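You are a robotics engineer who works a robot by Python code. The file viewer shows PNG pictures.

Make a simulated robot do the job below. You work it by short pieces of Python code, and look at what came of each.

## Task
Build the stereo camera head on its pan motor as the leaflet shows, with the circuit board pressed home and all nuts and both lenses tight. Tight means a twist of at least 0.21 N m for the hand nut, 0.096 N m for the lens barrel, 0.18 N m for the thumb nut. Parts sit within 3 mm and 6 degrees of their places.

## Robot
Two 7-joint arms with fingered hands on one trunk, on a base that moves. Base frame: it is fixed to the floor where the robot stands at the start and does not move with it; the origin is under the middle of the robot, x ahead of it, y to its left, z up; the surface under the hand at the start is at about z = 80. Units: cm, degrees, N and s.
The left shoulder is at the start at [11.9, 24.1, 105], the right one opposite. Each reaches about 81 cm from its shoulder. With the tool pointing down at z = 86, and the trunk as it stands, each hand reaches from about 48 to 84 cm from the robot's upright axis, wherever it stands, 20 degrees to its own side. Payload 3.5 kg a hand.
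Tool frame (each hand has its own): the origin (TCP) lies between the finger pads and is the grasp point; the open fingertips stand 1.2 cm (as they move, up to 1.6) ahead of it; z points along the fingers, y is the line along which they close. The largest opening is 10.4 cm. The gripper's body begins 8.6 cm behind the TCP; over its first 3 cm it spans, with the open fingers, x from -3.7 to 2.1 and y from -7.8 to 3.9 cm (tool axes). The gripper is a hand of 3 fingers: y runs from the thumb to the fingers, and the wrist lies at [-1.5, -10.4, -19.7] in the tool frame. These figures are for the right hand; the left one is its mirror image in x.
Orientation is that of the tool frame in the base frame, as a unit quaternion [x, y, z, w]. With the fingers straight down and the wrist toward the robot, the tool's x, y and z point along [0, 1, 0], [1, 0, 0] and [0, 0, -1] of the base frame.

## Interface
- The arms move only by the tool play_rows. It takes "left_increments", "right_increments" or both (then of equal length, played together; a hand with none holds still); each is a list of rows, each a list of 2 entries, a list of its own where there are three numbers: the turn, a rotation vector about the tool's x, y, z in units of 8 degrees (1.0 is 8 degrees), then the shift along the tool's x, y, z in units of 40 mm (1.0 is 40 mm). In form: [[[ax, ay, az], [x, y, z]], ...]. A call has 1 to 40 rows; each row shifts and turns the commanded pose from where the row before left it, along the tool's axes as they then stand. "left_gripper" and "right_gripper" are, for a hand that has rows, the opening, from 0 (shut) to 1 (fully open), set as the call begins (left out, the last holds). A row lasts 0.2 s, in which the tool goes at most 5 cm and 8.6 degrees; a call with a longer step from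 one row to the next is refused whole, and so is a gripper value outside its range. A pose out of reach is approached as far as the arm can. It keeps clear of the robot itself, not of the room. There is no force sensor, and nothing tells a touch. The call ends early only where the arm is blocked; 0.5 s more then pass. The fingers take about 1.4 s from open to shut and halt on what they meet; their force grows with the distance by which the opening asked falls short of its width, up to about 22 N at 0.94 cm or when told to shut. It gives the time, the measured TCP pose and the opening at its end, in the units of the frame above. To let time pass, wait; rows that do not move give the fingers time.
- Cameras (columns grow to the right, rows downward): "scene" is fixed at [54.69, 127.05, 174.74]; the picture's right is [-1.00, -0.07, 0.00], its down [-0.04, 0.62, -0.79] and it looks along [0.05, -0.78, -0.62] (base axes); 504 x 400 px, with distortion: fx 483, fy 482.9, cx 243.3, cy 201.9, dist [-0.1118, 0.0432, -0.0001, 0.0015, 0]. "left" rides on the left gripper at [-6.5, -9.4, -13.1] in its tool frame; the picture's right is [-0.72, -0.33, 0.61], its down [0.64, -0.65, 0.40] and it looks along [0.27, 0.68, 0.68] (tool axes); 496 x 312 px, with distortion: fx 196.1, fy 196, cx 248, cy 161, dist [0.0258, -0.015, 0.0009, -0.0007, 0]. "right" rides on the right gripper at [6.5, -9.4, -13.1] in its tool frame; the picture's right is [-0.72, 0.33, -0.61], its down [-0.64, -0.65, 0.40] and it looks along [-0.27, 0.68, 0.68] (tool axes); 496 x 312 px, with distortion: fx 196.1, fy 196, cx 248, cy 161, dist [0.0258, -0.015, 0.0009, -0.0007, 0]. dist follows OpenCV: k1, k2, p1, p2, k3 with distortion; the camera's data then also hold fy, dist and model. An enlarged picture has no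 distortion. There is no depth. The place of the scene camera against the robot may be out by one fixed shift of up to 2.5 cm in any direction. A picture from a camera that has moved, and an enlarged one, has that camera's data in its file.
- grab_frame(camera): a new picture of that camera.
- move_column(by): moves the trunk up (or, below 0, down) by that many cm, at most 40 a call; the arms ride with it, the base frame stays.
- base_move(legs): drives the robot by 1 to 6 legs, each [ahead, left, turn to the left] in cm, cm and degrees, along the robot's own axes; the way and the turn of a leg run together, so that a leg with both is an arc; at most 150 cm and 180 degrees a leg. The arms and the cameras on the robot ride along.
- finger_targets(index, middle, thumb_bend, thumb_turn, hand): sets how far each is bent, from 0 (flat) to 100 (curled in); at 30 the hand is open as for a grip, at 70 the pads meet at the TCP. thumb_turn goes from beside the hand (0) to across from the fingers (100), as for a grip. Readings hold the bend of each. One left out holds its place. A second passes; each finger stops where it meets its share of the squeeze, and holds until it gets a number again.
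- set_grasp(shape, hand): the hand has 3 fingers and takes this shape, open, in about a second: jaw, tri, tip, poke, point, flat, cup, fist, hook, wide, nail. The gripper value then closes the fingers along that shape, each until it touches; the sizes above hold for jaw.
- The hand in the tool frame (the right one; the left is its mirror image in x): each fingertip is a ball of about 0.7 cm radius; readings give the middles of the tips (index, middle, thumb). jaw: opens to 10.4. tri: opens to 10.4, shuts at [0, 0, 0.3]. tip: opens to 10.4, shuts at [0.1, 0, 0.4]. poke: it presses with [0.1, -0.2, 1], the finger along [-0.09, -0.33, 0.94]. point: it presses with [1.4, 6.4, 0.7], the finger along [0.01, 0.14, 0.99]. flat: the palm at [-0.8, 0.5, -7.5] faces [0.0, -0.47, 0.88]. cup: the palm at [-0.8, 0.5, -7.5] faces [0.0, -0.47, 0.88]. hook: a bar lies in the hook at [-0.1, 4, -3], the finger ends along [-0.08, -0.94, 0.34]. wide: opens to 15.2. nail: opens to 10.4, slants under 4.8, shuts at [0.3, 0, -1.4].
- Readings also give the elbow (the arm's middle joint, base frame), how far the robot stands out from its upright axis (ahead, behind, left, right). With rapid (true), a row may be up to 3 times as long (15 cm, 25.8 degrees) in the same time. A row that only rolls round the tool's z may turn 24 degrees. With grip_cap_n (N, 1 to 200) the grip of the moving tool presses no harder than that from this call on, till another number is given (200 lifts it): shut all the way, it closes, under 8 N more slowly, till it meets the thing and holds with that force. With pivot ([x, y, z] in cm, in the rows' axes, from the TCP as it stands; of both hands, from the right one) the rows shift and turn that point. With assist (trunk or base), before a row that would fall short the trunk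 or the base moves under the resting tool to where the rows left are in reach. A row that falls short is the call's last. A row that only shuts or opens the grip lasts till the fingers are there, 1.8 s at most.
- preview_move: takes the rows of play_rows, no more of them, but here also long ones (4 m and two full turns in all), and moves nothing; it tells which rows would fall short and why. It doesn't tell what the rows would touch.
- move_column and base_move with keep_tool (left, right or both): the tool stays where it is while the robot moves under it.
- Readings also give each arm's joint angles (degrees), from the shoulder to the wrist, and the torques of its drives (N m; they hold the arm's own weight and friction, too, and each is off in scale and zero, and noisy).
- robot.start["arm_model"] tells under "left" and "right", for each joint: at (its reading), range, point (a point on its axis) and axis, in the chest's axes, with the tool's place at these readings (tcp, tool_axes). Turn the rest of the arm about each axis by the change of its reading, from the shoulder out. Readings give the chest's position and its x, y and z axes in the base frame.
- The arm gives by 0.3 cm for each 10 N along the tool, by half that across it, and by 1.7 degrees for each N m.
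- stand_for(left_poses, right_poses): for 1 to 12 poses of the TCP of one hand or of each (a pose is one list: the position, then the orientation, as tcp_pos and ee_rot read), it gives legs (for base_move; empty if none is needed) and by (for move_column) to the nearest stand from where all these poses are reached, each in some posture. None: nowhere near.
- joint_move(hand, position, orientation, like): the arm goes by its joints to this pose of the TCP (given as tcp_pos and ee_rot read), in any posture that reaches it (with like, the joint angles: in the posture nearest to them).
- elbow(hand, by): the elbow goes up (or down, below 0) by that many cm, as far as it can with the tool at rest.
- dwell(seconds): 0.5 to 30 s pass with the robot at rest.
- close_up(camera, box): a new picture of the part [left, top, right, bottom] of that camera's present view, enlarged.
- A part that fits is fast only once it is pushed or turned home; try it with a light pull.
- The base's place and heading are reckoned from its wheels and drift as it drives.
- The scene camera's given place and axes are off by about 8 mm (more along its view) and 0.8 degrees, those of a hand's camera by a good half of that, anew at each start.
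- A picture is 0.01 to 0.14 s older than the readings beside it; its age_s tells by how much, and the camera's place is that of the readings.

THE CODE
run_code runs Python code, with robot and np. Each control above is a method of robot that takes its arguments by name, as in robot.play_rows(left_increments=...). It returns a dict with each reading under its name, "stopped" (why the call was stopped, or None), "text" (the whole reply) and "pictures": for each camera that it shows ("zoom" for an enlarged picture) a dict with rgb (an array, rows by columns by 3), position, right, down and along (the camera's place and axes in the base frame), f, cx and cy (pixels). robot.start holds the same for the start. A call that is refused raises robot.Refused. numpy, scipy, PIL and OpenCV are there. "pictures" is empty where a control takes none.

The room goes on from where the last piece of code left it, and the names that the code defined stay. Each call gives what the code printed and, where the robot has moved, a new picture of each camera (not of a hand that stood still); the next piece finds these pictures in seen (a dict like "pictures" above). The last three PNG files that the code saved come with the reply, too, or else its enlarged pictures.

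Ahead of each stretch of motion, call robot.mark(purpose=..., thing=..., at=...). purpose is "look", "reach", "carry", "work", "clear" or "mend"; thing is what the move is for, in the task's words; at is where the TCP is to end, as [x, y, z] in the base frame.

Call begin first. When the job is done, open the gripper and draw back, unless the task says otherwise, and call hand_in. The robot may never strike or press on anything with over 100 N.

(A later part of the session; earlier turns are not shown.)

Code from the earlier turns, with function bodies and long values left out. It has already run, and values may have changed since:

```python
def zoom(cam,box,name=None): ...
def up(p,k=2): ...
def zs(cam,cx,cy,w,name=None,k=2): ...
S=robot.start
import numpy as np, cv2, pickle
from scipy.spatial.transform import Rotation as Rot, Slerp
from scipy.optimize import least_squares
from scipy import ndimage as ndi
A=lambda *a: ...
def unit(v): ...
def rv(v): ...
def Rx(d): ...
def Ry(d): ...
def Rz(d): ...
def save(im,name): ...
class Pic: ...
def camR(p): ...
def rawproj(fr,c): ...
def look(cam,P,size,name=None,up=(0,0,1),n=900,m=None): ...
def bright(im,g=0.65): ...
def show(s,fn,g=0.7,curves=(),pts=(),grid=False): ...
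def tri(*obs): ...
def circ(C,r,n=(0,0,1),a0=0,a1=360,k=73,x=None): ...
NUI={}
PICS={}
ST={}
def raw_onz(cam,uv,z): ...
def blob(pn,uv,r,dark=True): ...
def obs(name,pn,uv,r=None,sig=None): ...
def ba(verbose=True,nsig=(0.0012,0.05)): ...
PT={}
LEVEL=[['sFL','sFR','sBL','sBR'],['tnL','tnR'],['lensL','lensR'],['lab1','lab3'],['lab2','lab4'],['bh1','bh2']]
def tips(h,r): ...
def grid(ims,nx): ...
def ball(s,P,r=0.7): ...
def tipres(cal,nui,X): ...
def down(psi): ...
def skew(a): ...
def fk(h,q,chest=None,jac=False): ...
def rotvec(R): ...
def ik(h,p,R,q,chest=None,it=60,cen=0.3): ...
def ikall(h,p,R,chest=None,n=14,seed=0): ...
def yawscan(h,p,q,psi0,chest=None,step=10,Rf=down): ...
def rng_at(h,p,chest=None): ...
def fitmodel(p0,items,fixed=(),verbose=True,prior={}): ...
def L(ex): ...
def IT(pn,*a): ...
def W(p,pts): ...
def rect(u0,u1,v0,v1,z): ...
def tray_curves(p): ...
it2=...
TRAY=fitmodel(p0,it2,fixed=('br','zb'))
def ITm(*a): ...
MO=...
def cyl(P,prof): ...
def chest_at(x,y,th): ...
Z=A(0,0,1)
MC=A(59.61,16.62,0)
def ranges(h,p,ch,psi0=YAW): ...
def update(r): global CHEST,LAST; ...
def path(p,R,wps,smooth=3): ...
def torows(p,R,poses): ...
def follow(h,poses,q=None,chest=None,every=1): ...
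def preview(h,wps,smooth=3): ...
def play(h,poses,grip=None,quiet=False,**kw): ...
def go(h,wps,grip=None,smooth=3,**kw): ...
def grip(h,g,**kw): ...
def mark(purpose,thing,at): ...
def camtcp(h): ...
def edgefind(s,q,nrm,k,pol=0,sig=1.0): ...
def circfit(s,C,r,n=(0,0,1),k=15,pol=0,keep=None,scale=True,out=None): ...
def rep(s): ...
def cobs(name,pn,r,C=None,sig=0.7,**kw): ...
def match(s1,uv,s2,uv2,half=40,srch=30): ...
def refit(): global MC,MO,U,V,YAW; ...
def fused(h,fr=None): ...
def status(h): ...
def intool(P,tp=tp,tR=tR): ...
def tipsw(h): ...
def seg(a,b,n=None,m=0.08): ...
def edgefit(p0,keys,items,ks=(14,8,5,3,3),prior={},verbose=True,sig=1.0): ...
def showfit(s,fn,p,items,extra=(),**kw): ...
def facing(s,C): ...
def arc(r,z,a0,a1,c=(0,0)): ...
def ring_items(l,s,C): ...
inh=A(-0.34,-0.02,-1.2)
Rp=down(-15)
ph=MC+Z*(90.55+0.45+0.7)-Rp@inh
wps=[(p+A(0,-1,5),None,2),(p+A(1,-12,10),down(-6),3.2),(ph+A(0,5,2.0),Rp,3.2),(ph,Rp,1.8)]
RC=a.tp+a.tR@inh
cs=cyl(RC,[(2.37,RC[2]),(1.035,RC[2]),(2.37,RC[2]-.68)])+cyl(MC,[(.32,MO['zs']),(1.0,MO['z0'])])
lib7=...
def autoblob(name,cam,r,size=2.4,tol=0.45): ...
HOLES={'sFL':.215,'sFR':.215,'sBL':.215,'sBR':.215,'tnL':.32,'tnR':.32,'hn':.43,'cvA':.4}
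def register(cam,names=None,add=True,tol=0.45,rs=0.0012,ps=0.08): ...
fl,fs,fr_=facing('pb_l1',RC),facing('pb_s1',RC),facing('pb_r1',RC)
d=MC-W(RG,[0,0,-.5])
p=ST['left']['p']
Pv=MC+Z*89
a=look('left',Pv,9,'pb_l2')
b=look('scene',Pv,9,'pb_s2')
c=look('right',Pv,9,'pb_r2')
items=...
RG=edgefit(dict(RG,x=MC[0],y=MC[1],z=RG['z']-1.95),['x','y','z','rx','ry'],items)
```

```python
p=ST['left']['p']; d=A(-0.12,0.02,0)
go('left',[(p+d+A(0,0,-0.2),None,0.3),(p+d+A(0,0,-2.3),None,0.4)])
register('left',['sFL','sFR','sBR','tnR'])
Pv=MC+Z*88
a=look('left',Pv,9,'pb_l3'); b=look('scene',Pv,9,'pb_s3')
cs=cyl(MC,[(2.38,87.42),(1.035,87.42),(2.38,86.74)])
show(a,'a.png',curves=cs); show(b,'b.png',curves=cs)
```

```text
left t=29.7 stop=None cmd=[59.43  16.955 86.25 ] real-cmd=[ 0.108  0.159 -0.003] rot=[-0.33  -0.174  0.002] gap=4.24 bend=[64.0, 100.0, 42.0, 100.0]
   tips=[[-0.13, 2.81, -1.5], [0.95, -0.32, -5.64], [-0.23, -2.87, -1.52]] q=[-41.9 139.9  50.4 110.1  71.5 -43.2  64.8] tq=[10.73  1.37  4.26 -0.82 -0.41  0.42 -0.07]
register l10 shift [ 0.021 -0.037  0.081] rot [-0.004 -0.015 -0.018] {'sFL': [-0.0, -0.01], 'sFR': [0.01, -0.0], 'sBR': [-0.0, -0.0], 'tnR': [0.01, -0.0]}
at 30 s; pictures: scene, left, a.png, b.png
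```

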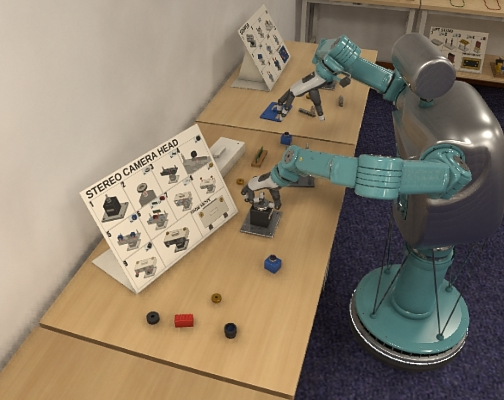

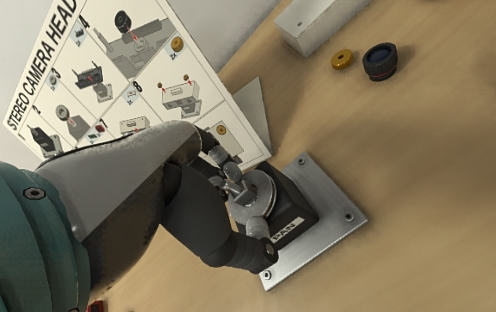

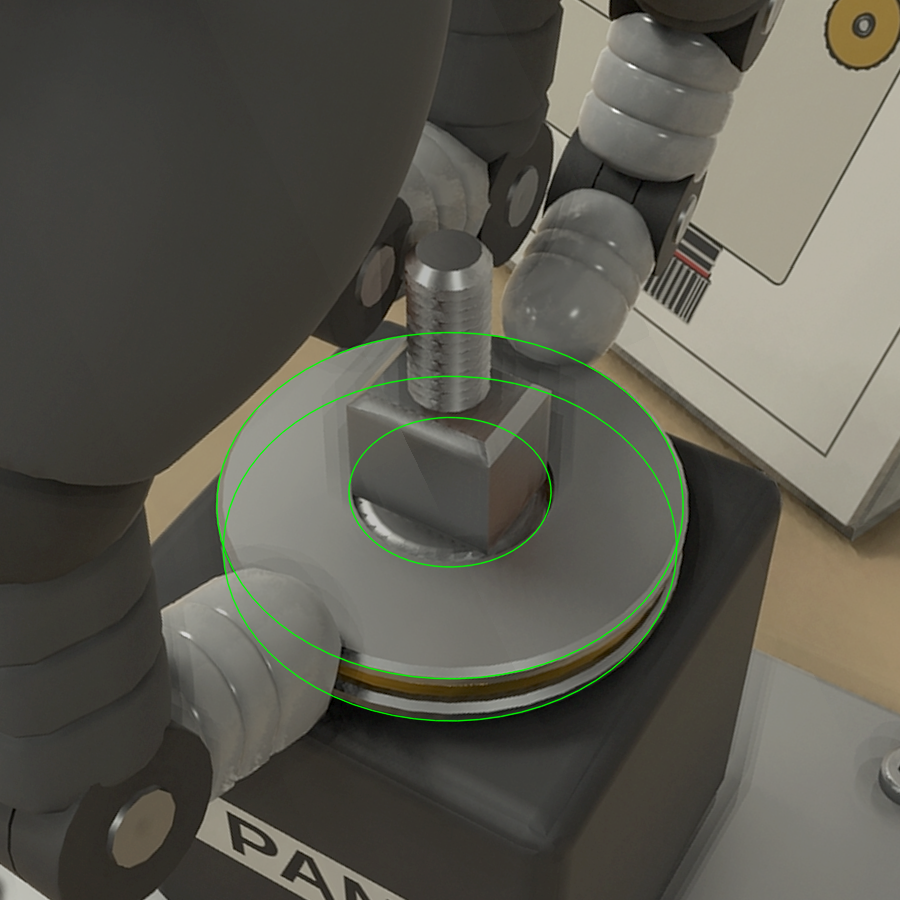

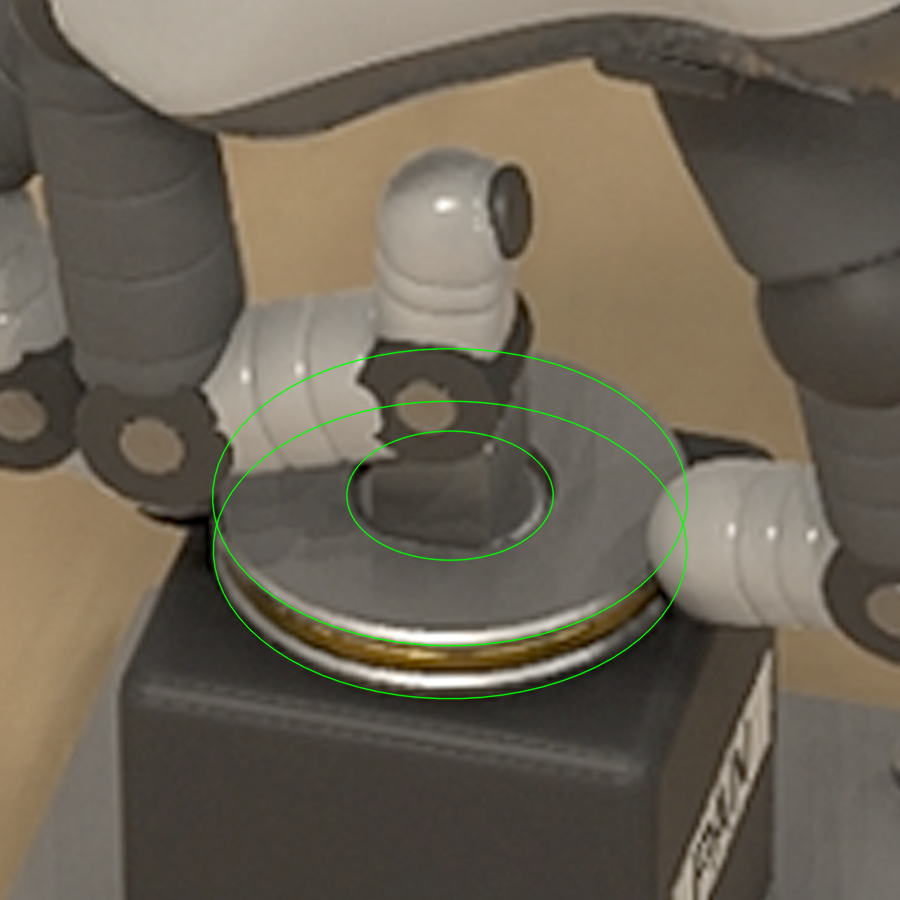

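```python
p=ST['left']['p']; R=ST['left']['R']
park=A(48,29,103); Rk=down(-35)
sols=ikall('left',park,Rk,n=20); print([(np.round(q).tolist(),round(m)) for q,m in sols])
mark('clear','bearing',park)
play('left',[(p,R),(p+Z*0.15,R),(p+Z*0.6,R),(p+Z*1.6,R),(p+Z*3.5,R),(p+A(-0.3,0.5,6),R),(p+A(-1.2,2,9),R),(p+A(-2.2,4,11.5),R),(p+A(-2.8,5,12.5),R)],grip=0.53)
a=look('scene',MC+Z*87.5,9,'pb_s4',n=600); b=look('right',MC+Z*87.5,9,'pb_r4',n=600)
save(np.hstack([show(a,None,curves=cs),show(b,None,curves=cs)]),'a.png')
```

```text
[([-16.0, 107.0, 60.0, 116.0, 111.0, -70.0, 8.0], 28), ([117.0, 73.0, -65.0, 116.0, 102.0, -84.0, 12.0], 28), ([105.0, 71.0, -50.0, 116.0, -81.0, 88.0, -167.0], 5), ([19.0, 142.0, 1.0, 116.0, -23.0, 38.0, 152.0], 5)]
left t=32.8 stop=None cmd=[56.63  21.955 98.75 ] real-cmd=[ 0.17   0.297 -0.091] rot=[-0.334 -0.164 -0.131] gap=5.52 bend=[54.0, 93.0, 38.0, 100.0]
   tips=[[-0.01, 3.36, -0.92], [0.9, -0.41, -4.71], [0.01, -3.59, -0.89]] q=[-25.8 128.9  54.6 110.9  93.7 -55.2  43. ] tq=[ 9.64  3.77  5.27 -2.61 -0.45  0.43 -0.12]
at 33 s; pictures: scene, left, a.png
```

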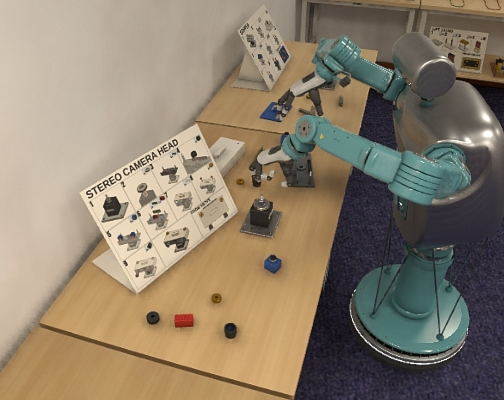

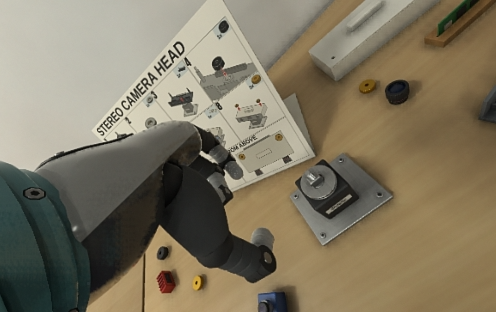

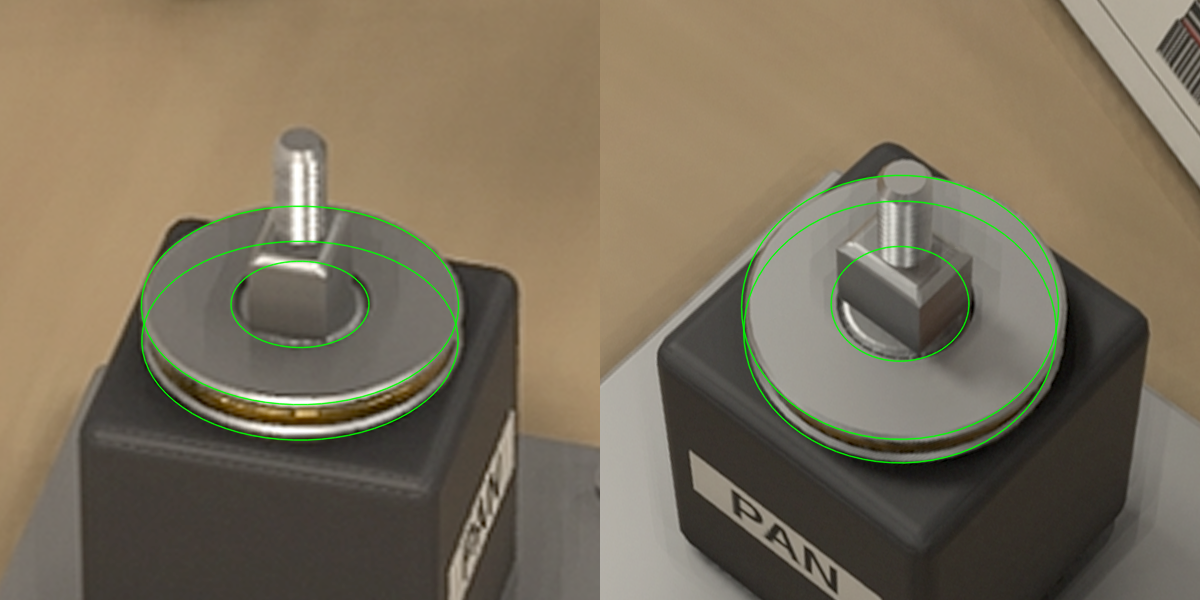

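```python
register('left')
a=look('left',A(76.3,55.9,81.5),8,'r_l2',n=600); b=look('left',A(52.4,-10,82),14,'t_l2',n=600)
save(np.hstack([show(a,None),show(b,None)]),'a.png')
# leaflet corners
fr=robot.grab_frame(camera='left')['pictures']['left']
def rawray(cam,fr,uv,ref):
    K=A([[fr['f'],0,fr['cx']],[0,fr['fy'],fr['cy']],[0,0,1]]); x=cv2.undistortPoints(A([[uv]]),K,fr['dist'])[0,0]; p,R=ref.pose(); return p,unit(R@ref.Q.T@np.r_[x,1])
def tri2(*rays):
    M=sum(np.eye(3)-np.outer(d,d) for p,d in rays); bb=sum((np.eye(3)-np.outer(d,d))@p for p,d in rays); return np.linalg.solve(M,bb)
fs0=S['pictures']['scene']; sc=PICS['m_s0']
LF=[tri2(rawray('scene',fs0,u,sc),rawray('left',fr,v,a)) for u,v in (((197,123),(211,-2)),((78,193),(91,131)),((239,210),(315,156)))]; print(LF)
n_=unit(np.cross(LF[1]-LF[0],LF[2]-LF[0])); 
def leaf(u,v): return LF[1]+(LF[0]-LF[1])*u+(LF[2]-LF[0])*v
show(look('left',leaf(.38,.58),13,n=1000),'b.png'); show(look('left',leaf(.83,.32),15,n=1000),'c.png')
```

```text
register l11 shift [0.009 0.026 0.068] rot [-0.022  0.002  0.039] {'sFL': [-0.0, -0.01], 'sFR': [-0.0, -0.01], 'sBL': [-0.0, -0.02], 'sBR': [-0.0, -0.0], 'tnL': [-0.03, 0.01], 'tnR': [0.0, 0.0], 'cvA': [0.02, 0.0]}
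[array([ 79.18 ,   5.532, 106.751]), array([102.951,  39.575, 106.327]), array([66.523, 12.742, 81.125])]
at 33 s; pictures: a.png, b.png, c.png
```

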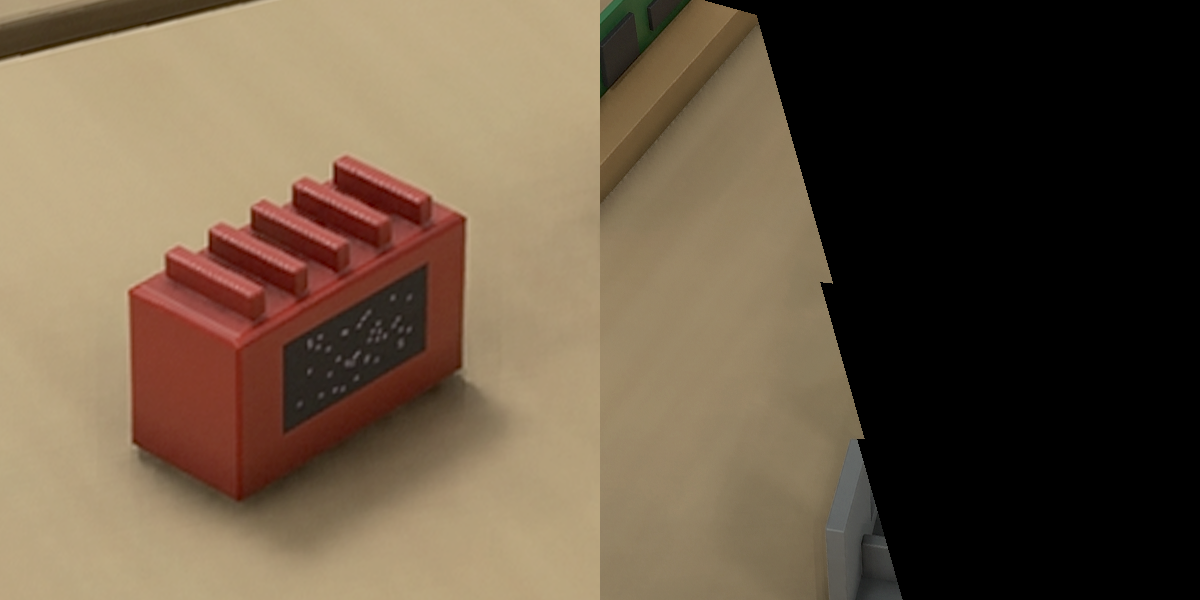

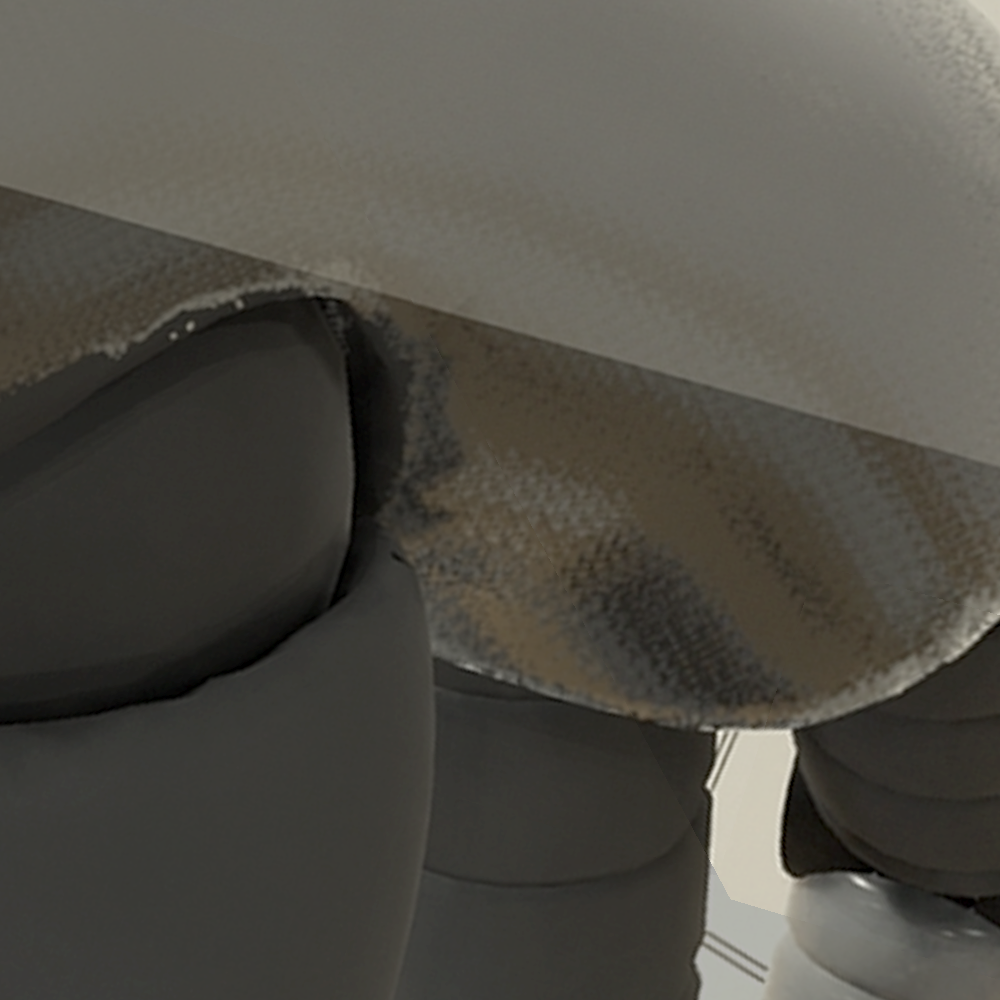

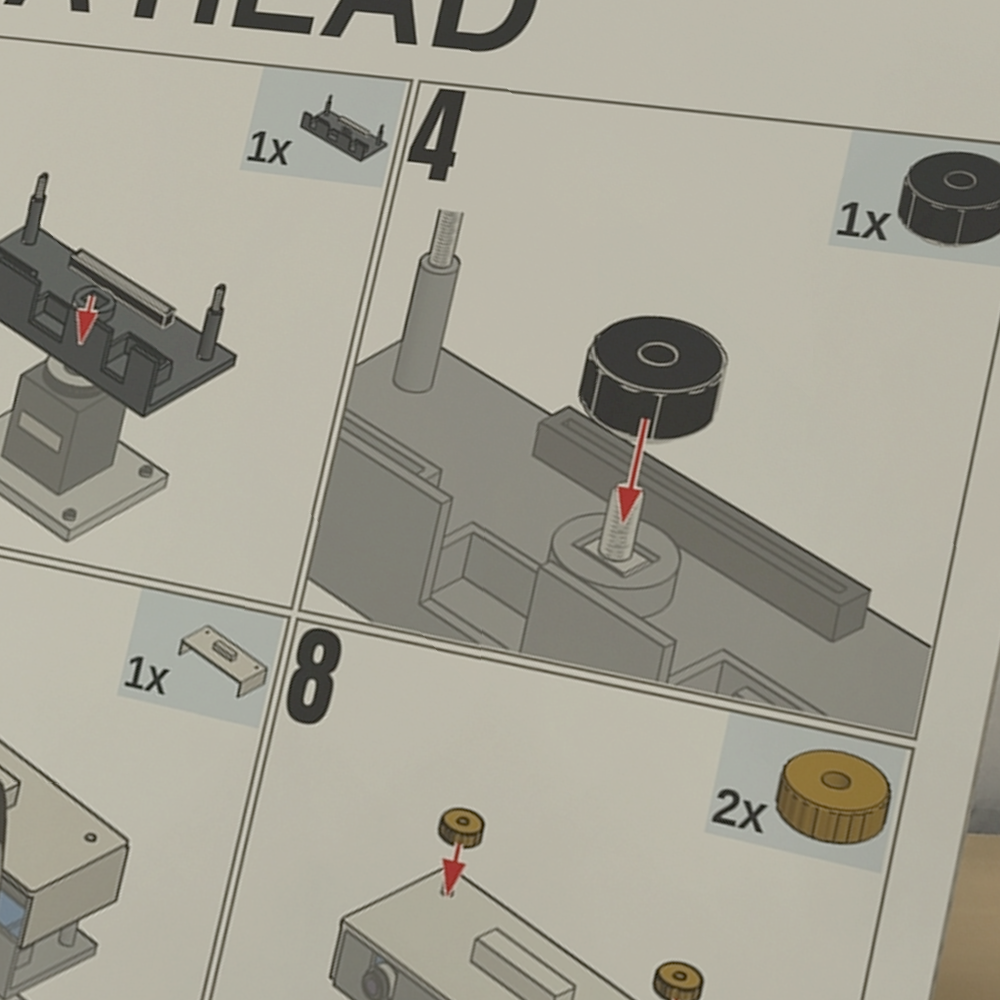

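```python
def jpath(h,q1,n=9):
    q0=ST[h]['q']
    for t in np.linspace(0,1,n):
        p,R,J,P=fk(h,q0+(A(q1)-q0)*t,jac=True); print(round(t,2),'tcp',np.round(p),'z',np.round(R[:,2],2),'elbow',np.round(P[3]),'wrist',np.round(P[5]))
q1,e,m=ik('left',park,Rk,[100,70,-50,116,95,-84,12],cen=0); print(q1,e,m); jpath('left',q1)
```

```text
[102.659  70.894 -48.548 116.111  98.764 -88.349  12.657] 2.578209031933412e-07 26.651463088366796
0.0 tcp [57. 22. 99.] z [ 0.   -0.01 -1.  ] elbow [ 27.  46. 119.] wrist [ 47.  27. 118.]
0.12 tcp [ 56.  31. 102.] z [ 0.05  0.05 -1.  ] elbow [ 21.  49. 120.] wrist [ 44.  33. 121.]
0.25 tcp [ 53.  38. 103.] z [ 0.06  0.04 -1.  ] elbow [ 17.  51. 118.] wrist [ 41.  38. 123.]
0.38 tcp [ 50.  41. 103.] z [ 0.05 -0.01 -1.  ] elbow [ 14.  53. 115.] wrist [ 39.  43. 122.]
0.5 tcp [ 48.  42. 102.] z [ 0.04 -0.09 -1.  ] elbow [ 12.  54. 111.] wrist [ 37.  45. 121.]
0.62 tcp [ 48.  40. 101.] z [ 0.02 -0.15 -0.99] elbow [ 14.  54. 108.] wrist [ 37.  46. 120.]
0.75 tcp [ 48.  37. 101.] z [-0.   -0.16 -0.99] elbow [ 16.  54. 105.] wrist [ 38.  44. 120.]
0.88 tcp [ 48.  33. 101.] z [-0.02 -0.12 -0.99] elbow [ 20.  53. 105.] wrist [ 40.  41. 121.]
1.0 tcp [ 48.  29. 103.] z [ 0.  0. -1.] elbow [ 24.  52. 106.] wrist [ 40.  36. 123.]
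at 33 s; pictures: none, as the robot has not moved
```

```python
def jmove(h,p,R,like):
    r=robot.joint_move(hand=h,position=[float(x) for x in p],orientation=Rot.from_matrix(R).as_quat().tolist(),like=[float(x) for x in like]); update(r)
    ST[h]['p']=A(p).copy(); ST[h]['R']=R.copy(); status(h)
    if r['stopped']: print(r['text'])
jmove('left',park,Rk,q1)
register('left')
ba(verbose=False); refit()
TRAY=fitmodel(TRAY,it2,fixed=('br','zb'))
ty=TRAY['yaw']; Rt=down(ty-360)@Rx(0)
pt=W(TRAY,[-0.93,0.1,0]); pt[2]=86.5
p=ST['right']['p']
wps=[(p+A(0,-6,-4),down(-60),4,16),(p+A(0,-10,-10),down(-120),4,16),(pt+Z*3,down(-170),4,16),(pt,Rt,2,8)]
try: preview('right',[(w[0],w[1],w[2],8) for w in wps])
except Exception as e: print(e)
```

```text
left t=37.2 stop=None cmd=[ 48.  29. 103.] real-cmd=[-0.029 -0.009 -0.011] rot=[-0.063  0.231  0.072] gap=5.52 bend=[54.0, 93.0, 38.0, 100.0]
   tips=[[-0.01, 3.36, -0.92], [0.9, -0.41, -4.71], [0.01, -3.59, -0.89]] q=[ 99.   69.6 -43.8 116.   97.9 -90.4  13.1] tq=[ 8.88  0.22  4.26 -0.94 -0.42  0.56 -0.06]
register l12 shift [-0.007 -0.005  0.096] rot [-0.026 -0.035 -0.012] {'sFL': [-0.01, 0.01], 'sFR': [0.01, -0.0], 'sBL': [-0.0, -0.01], 'sBR': [0.01, -0.01]}
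cost 72.1 dof 171
scene [-0.475 -0.921 -0.175] [-0.463 -1.071 -0.968] +- [0.065 0.093 0.089] [0.226 0.153 0.255]
left [ 0.083 -0.115 -0.244] [-0.157 -0.368 -0.7  ] +- [0.084 0.088 0.069] [0.056 0.048 0.064]
right [ 0.138 -0.085 -0.25 ] [0.669 0.197 0.549] +- [0.133 0.126 0.1  ] [0.072 0.077 0.08 ]
{'x': np.float64(59.477), 'y': np.float64(16.706), 'z': 0, 'yaw': np.float64(-12.599), 'zs': np.float64(90.554), 'a': np.float64(0.582), 'b': np.float64(0.789), 'z1': np.float64(88.647), 'z0': np.float64(87.425), 'zm': np.float64(86.718), 'su': np.float64(3.905), 'sv': np.float64(4.918), 'zh': np.float64(80.966)}
x=47.103(0.01), y=-12.193(0.01), z=80.495(0.01), yaw=181.939(0.03), U1=3.967(0.02), U0=5.212(0.02), V=9.991(0.01), t=0.589(0.03), pu=2.377(0.01), pv=8.628(0.01), ph=3.233(0.02), sh=4.940(0.02), bh=0.730(0.02), hs=0.631(0.01), wt=0.353(0.01), WH=3.215(0.02), kh=1.108(0.01), cu=1.758(0.01), c0=4.753(0.01), c1=8.453(0.01), mu=2.730(0.02), mv=2.266(0.02), s0=2.392(0.02), s1=3.342(0.03), sv=4.580(0.01), slh=0.850(0.02), n0=1.633(0.03), n1=5.545(0.02), n2=7.697(0.01), kt=0.277(0.01), g0=2.758(0.03), g1=3.078(0.03), gv=4.210(0.03), nh=0.487(0.05), hv=0.849(0.02)
 rms 1.83 [((366, 648), [-4.2, -1.3]), ((590, 329), [4.0, 1.0]), ((137, 465), [-5.5, -10.2]), ((346, 174), [-4.6, 0.6]), ((286, 141), [1.3, 4.5]), ((738, 871), [0.4, -4.0])]
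  own IK: worst err 0.00, least margin 4, end q [ 121.   19. -112.   79.  -43.  100.   52.]
27 rows: every row is in reach
right fingertips at the last pose, as now bent (base frame): [[42.3, -13.0, 86.2], [42.1, -11.3, 86.1], [53.9, -12.0, 86.3]]
at 37 s; pictures: scene, left, 569_zoom.png, 572_zoom.png, 575_zoom.png
```

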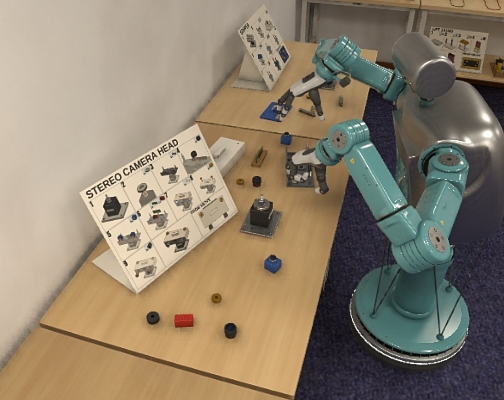

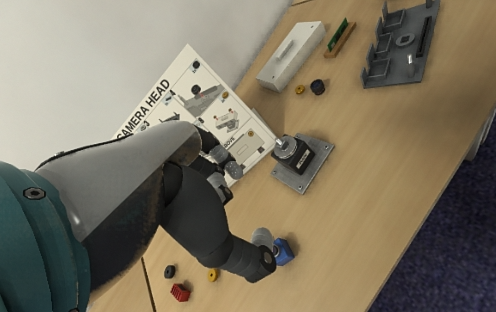

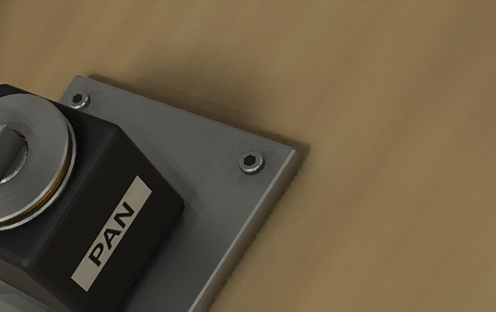

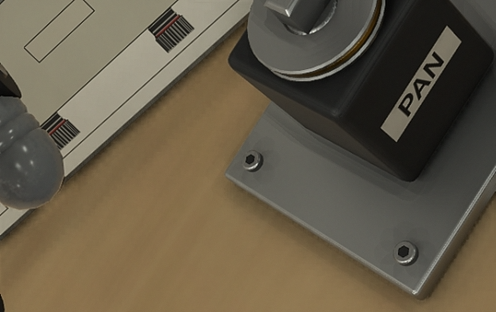

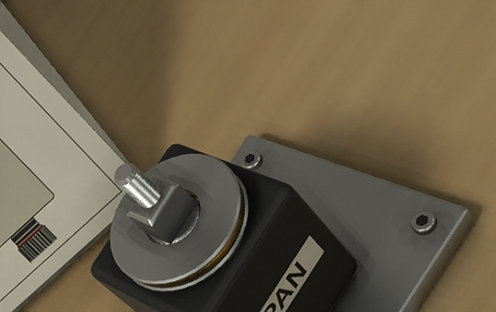

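```python
mark('reach','tray',[pt[0],pt[1],81.6])
go('right',[(w[0],w[1],w[2],8.3) for w in wps])
register('right',['tnR','cvA','sFR','sBR'])
a=look('right',W(TRAY,[-1,0,1]),14,'t_r3',n=1000); b=look('scene',W(TRAY,[-1,0,3]),16,'t_s3')
T=tipsw('right')
show(a,'a.png',curves=tray_curves(TRAY)); show(b,'b.png',curves=[ball(b,t) for t in T]); show(look('right',W(TRAY,[-5,0,1]),6,'t_r4'),'c.png',grid=True)
```

```text
right t=43.2 stop=None cmd=[ 48.035 -12.262  86.5  ] real-cmd=[-0.034  0.111  0.085] rot=[-0.084 -0.062 -0.071] gap=10.34 bend=[30.0, 30.0, 30.0, 97.0]
   tips=[[0.56, 5.8, 0.26], [-1.17, 5.86, 0.39], [0.05, -5.94, 0.15]] q=[ 130.3   14.1 -126.6   79.   -31.9   93.5   44.5] tq=[16.16  0.68  5.67 -1.61  0.35  0.46  0.02]
nothing found
at 43 s; pictures: scene, right, a.png, b.png, c.png
```

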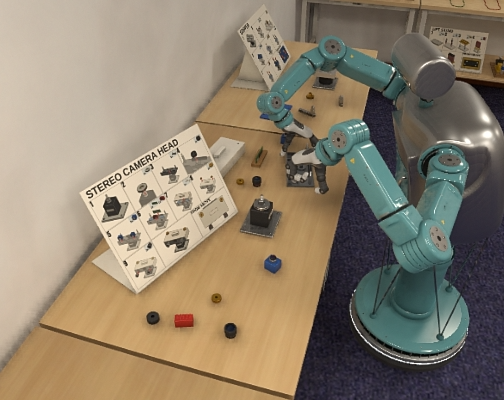

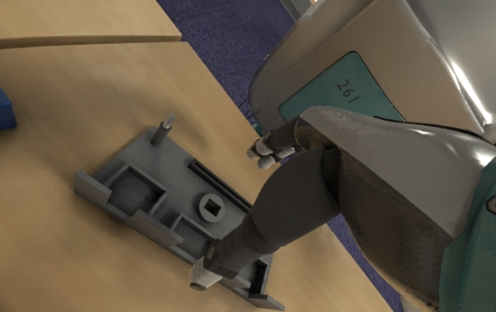

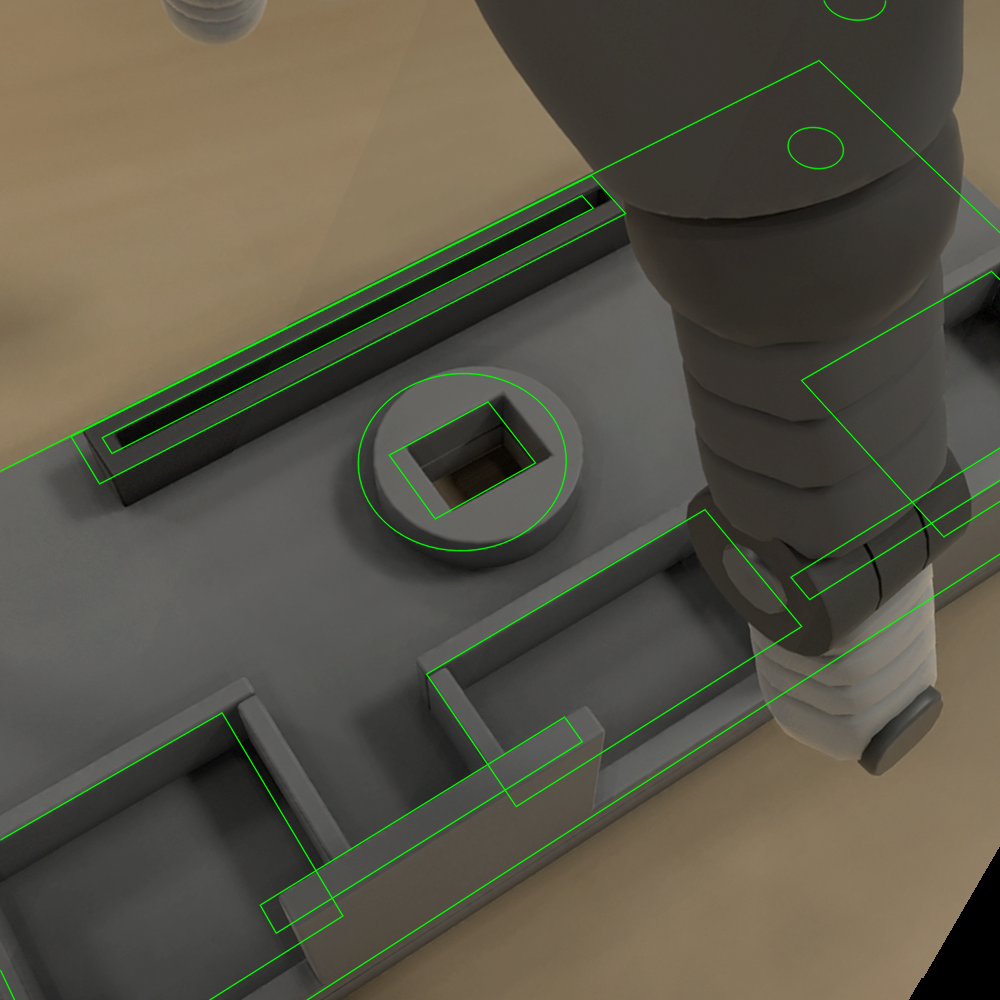

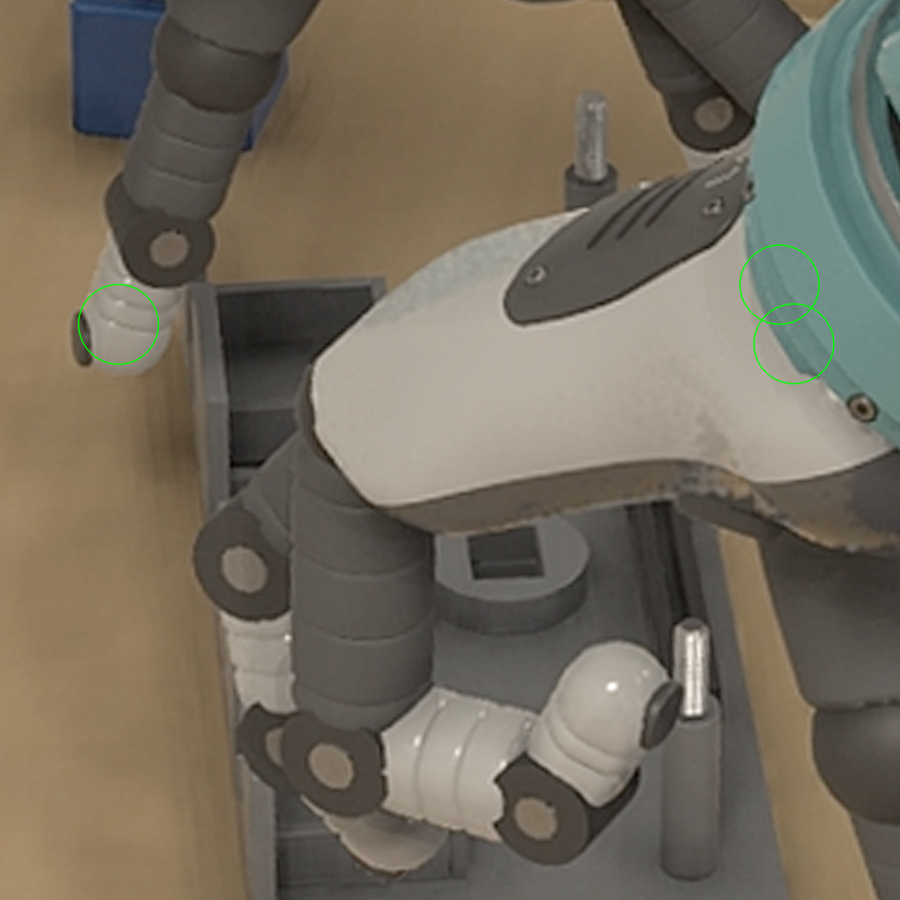

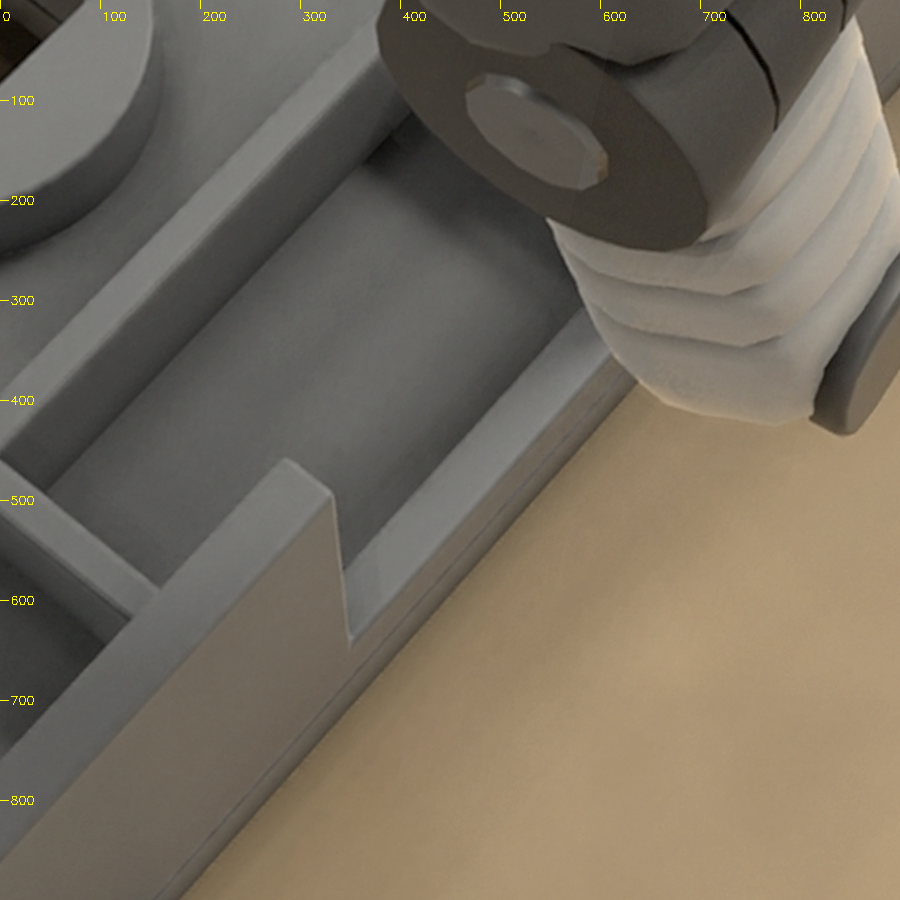

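```python
for n,a_,b_ in (('h1',(406,447),(474,471)),('h2',(504,394),(481,527)),('h3',(551,455),(407,530)),('h4',(452,511),(401,474)),('w1',(586,707),(147,342)),('w2',(604,730),(127,343)),('w3',(280,896),(135,219)),('k1',(246,678),(333,342)),('k2',(416,661),(285,407)),('s1',(115,474),(553,341)),('s2',(88,430),(608,339))):
    obs('T'+n,'t_r3',a_,sig=2.5); obs('T'+n,'t_s2',b_,sig=2)
LEVEL+=[['Th1','Th2','Th3','Th4'],['Tw1','Tw2','Tw3'],['Tk1','Tk2','tc2'],['Ts1','Ts2']]
ba(verbose=False); refit(); print({str(k)[:14]:v[3:] for k,v in NUI.items()})
it3=it2+IT('t_r3','hs,hv,bh',(406,447),'hs,-hv,bh',(504,394),'-hs,-hv,bh',(551,455),'-hs,hv,bh',(452,511),'-U0+wt,n0,WH',(586,707),'-U0,n0,WH',(604,730),'-U0+wt,n1,WH',(280,896),'-cu+kt,c0-kt,kh',(246,678),'-mu+kt,mv+kt,kh',(416,661),'s0,sv,slh',(115,474),'s1,sv,slh',(88,430),'s0,sv,0',(125,506),'g1,gv,slh',(115,432))+IT('t_r4','-U0,n0,WH',(333,494),'-U0,n0,sill',(350,640),'-U0+wt,n0,WH',(286,458))
TRAY=fitmodel(dict(TRAY,sill=.6),it3,fixed=('br','zb'))
show(PICS['t_r3'],'a.png',curves=tray_curves(TRAY)); show(look('left',W(TRAY,[0,0,1.5]),16,'t_l3'),'b.png',curves=tray_curves(TRAY))
```

```text
cost 76.3 dof 194
scene [-0.486 -0.956 -0.163] [-0.397 -1.091 -0.986] +- [0.063 0.078 0.085] [0.207 0.151 0.25 ]
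left [ 0.087 -0.131 -0.255] [-0.163 -0.362 -0.681] +- [0.082 0.085 0.064] [0.055 0.045 0.052]
right [ 0.16  -0.067 -0.243] [0.66  0.188 0.558] +- [0.13  0.124 0.096] [0.069 0.075 0.065]
{'x': np.float64(59.496), 'y': np.float64(16.718), 'z': 0, 'yaw': np.float64(-12.593), 'zs': np.float64(90.55), 'a': np.float64(0.582), 'b': np.float64(0.789), 'z1': np.float64(88.643), 'z0': np.float64(87.422), 'zm': np.float64(86.715), 'su': np.float64(3.905), 'sv': np.float64(4.917), 'zh': np.float64(80.963)}
{"('left', np.fl": array([-0.003, -0.013,  0.036]), "('right', np.f": array([-0.026,  0.003, -0.032]), 'l0': array([ 0.009, -0.015, -0.035]), 'l6': array([ 0.04 , -0.02 , -0.029]), 'r7': array([ 0.006,  0.019, -0.025]), 'l8': array([ 0.038, -0.007,  0.004]), 'l10': array([-0.004, -0.015,  0.041]), 'l11': array([-0.01 ,  0.027,  0.021]), 'l12': array([-0.017,  0.009,  0.031]), 'r13': array([-0.009, -0.009,  0.008])}
x=47.139(0.01), y=-12.068(0.01), z=80.560(0.01), yaw=182.022(0.03), U1=3.963(0.02), U0=5.196(0.01), V=9.917(0.01), t=0.637(0.03), pu=2.384(0.01), pv=8.556(0.01), ph=3.240(0.03), sh=4.939(0.03), bh=0.759(0.02), hs=0.630(0.01), wt=0.355(0.01), WH=3.225(0.02), kh=1.122(0.02), cu=1.742(0.01), c0=4.682(0.01), c1=8.378(0.01), mu=2.728(0.02), mv=2.217(0.02), s0=2.413(0.01), s1=3.328(0.02), sv=4.495(0.01), slh=0.885(0.02), n0=1.524(0.01), n1=5.461(0.01), n2=7.607(0.01), kt=0.271(0.01), g0=2.758(0.03), g1=3.075(0.02), gv=4.153(0.02), nh=0.497(0.04), hv=0.841(0.01), sill=0.594(0.04)
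 rms 2.37 [((366, 648), [-3.2, -4.3]), ((384, 777), [-1.7, -4.0]), ((401, 786), [-0.7, -4.2]), ((333, 394), [0.7, 3.9]), ((198, 737), [0.1, -3.6]), ((187, 655), [0.8, -3.9]), ((178, 582), [0.5, -5.6]), ((163, 448), [-1.2, -4.5]), ((630, 320), [-0.3, 3.7]), ((137, 465), [-7.6, -8.9]), ((346, 174), [-6.8, 1.2]), ((286, 141), [-0.2, 4.2]), ((651, 127), [-3.3, 3.8]), ((738, 871), [0.7, -6.7]), ((181, 901), [-1.7, -5.1]), ((406, 447), [-5.8, 3.3]), ((504, 394), [-6.0, 3.3]), ((551, 455), [-5.1, 3.3]), ((452, 511), [-5.3, 3.0])]
at 43 s; pictures: a.png, b.png
```

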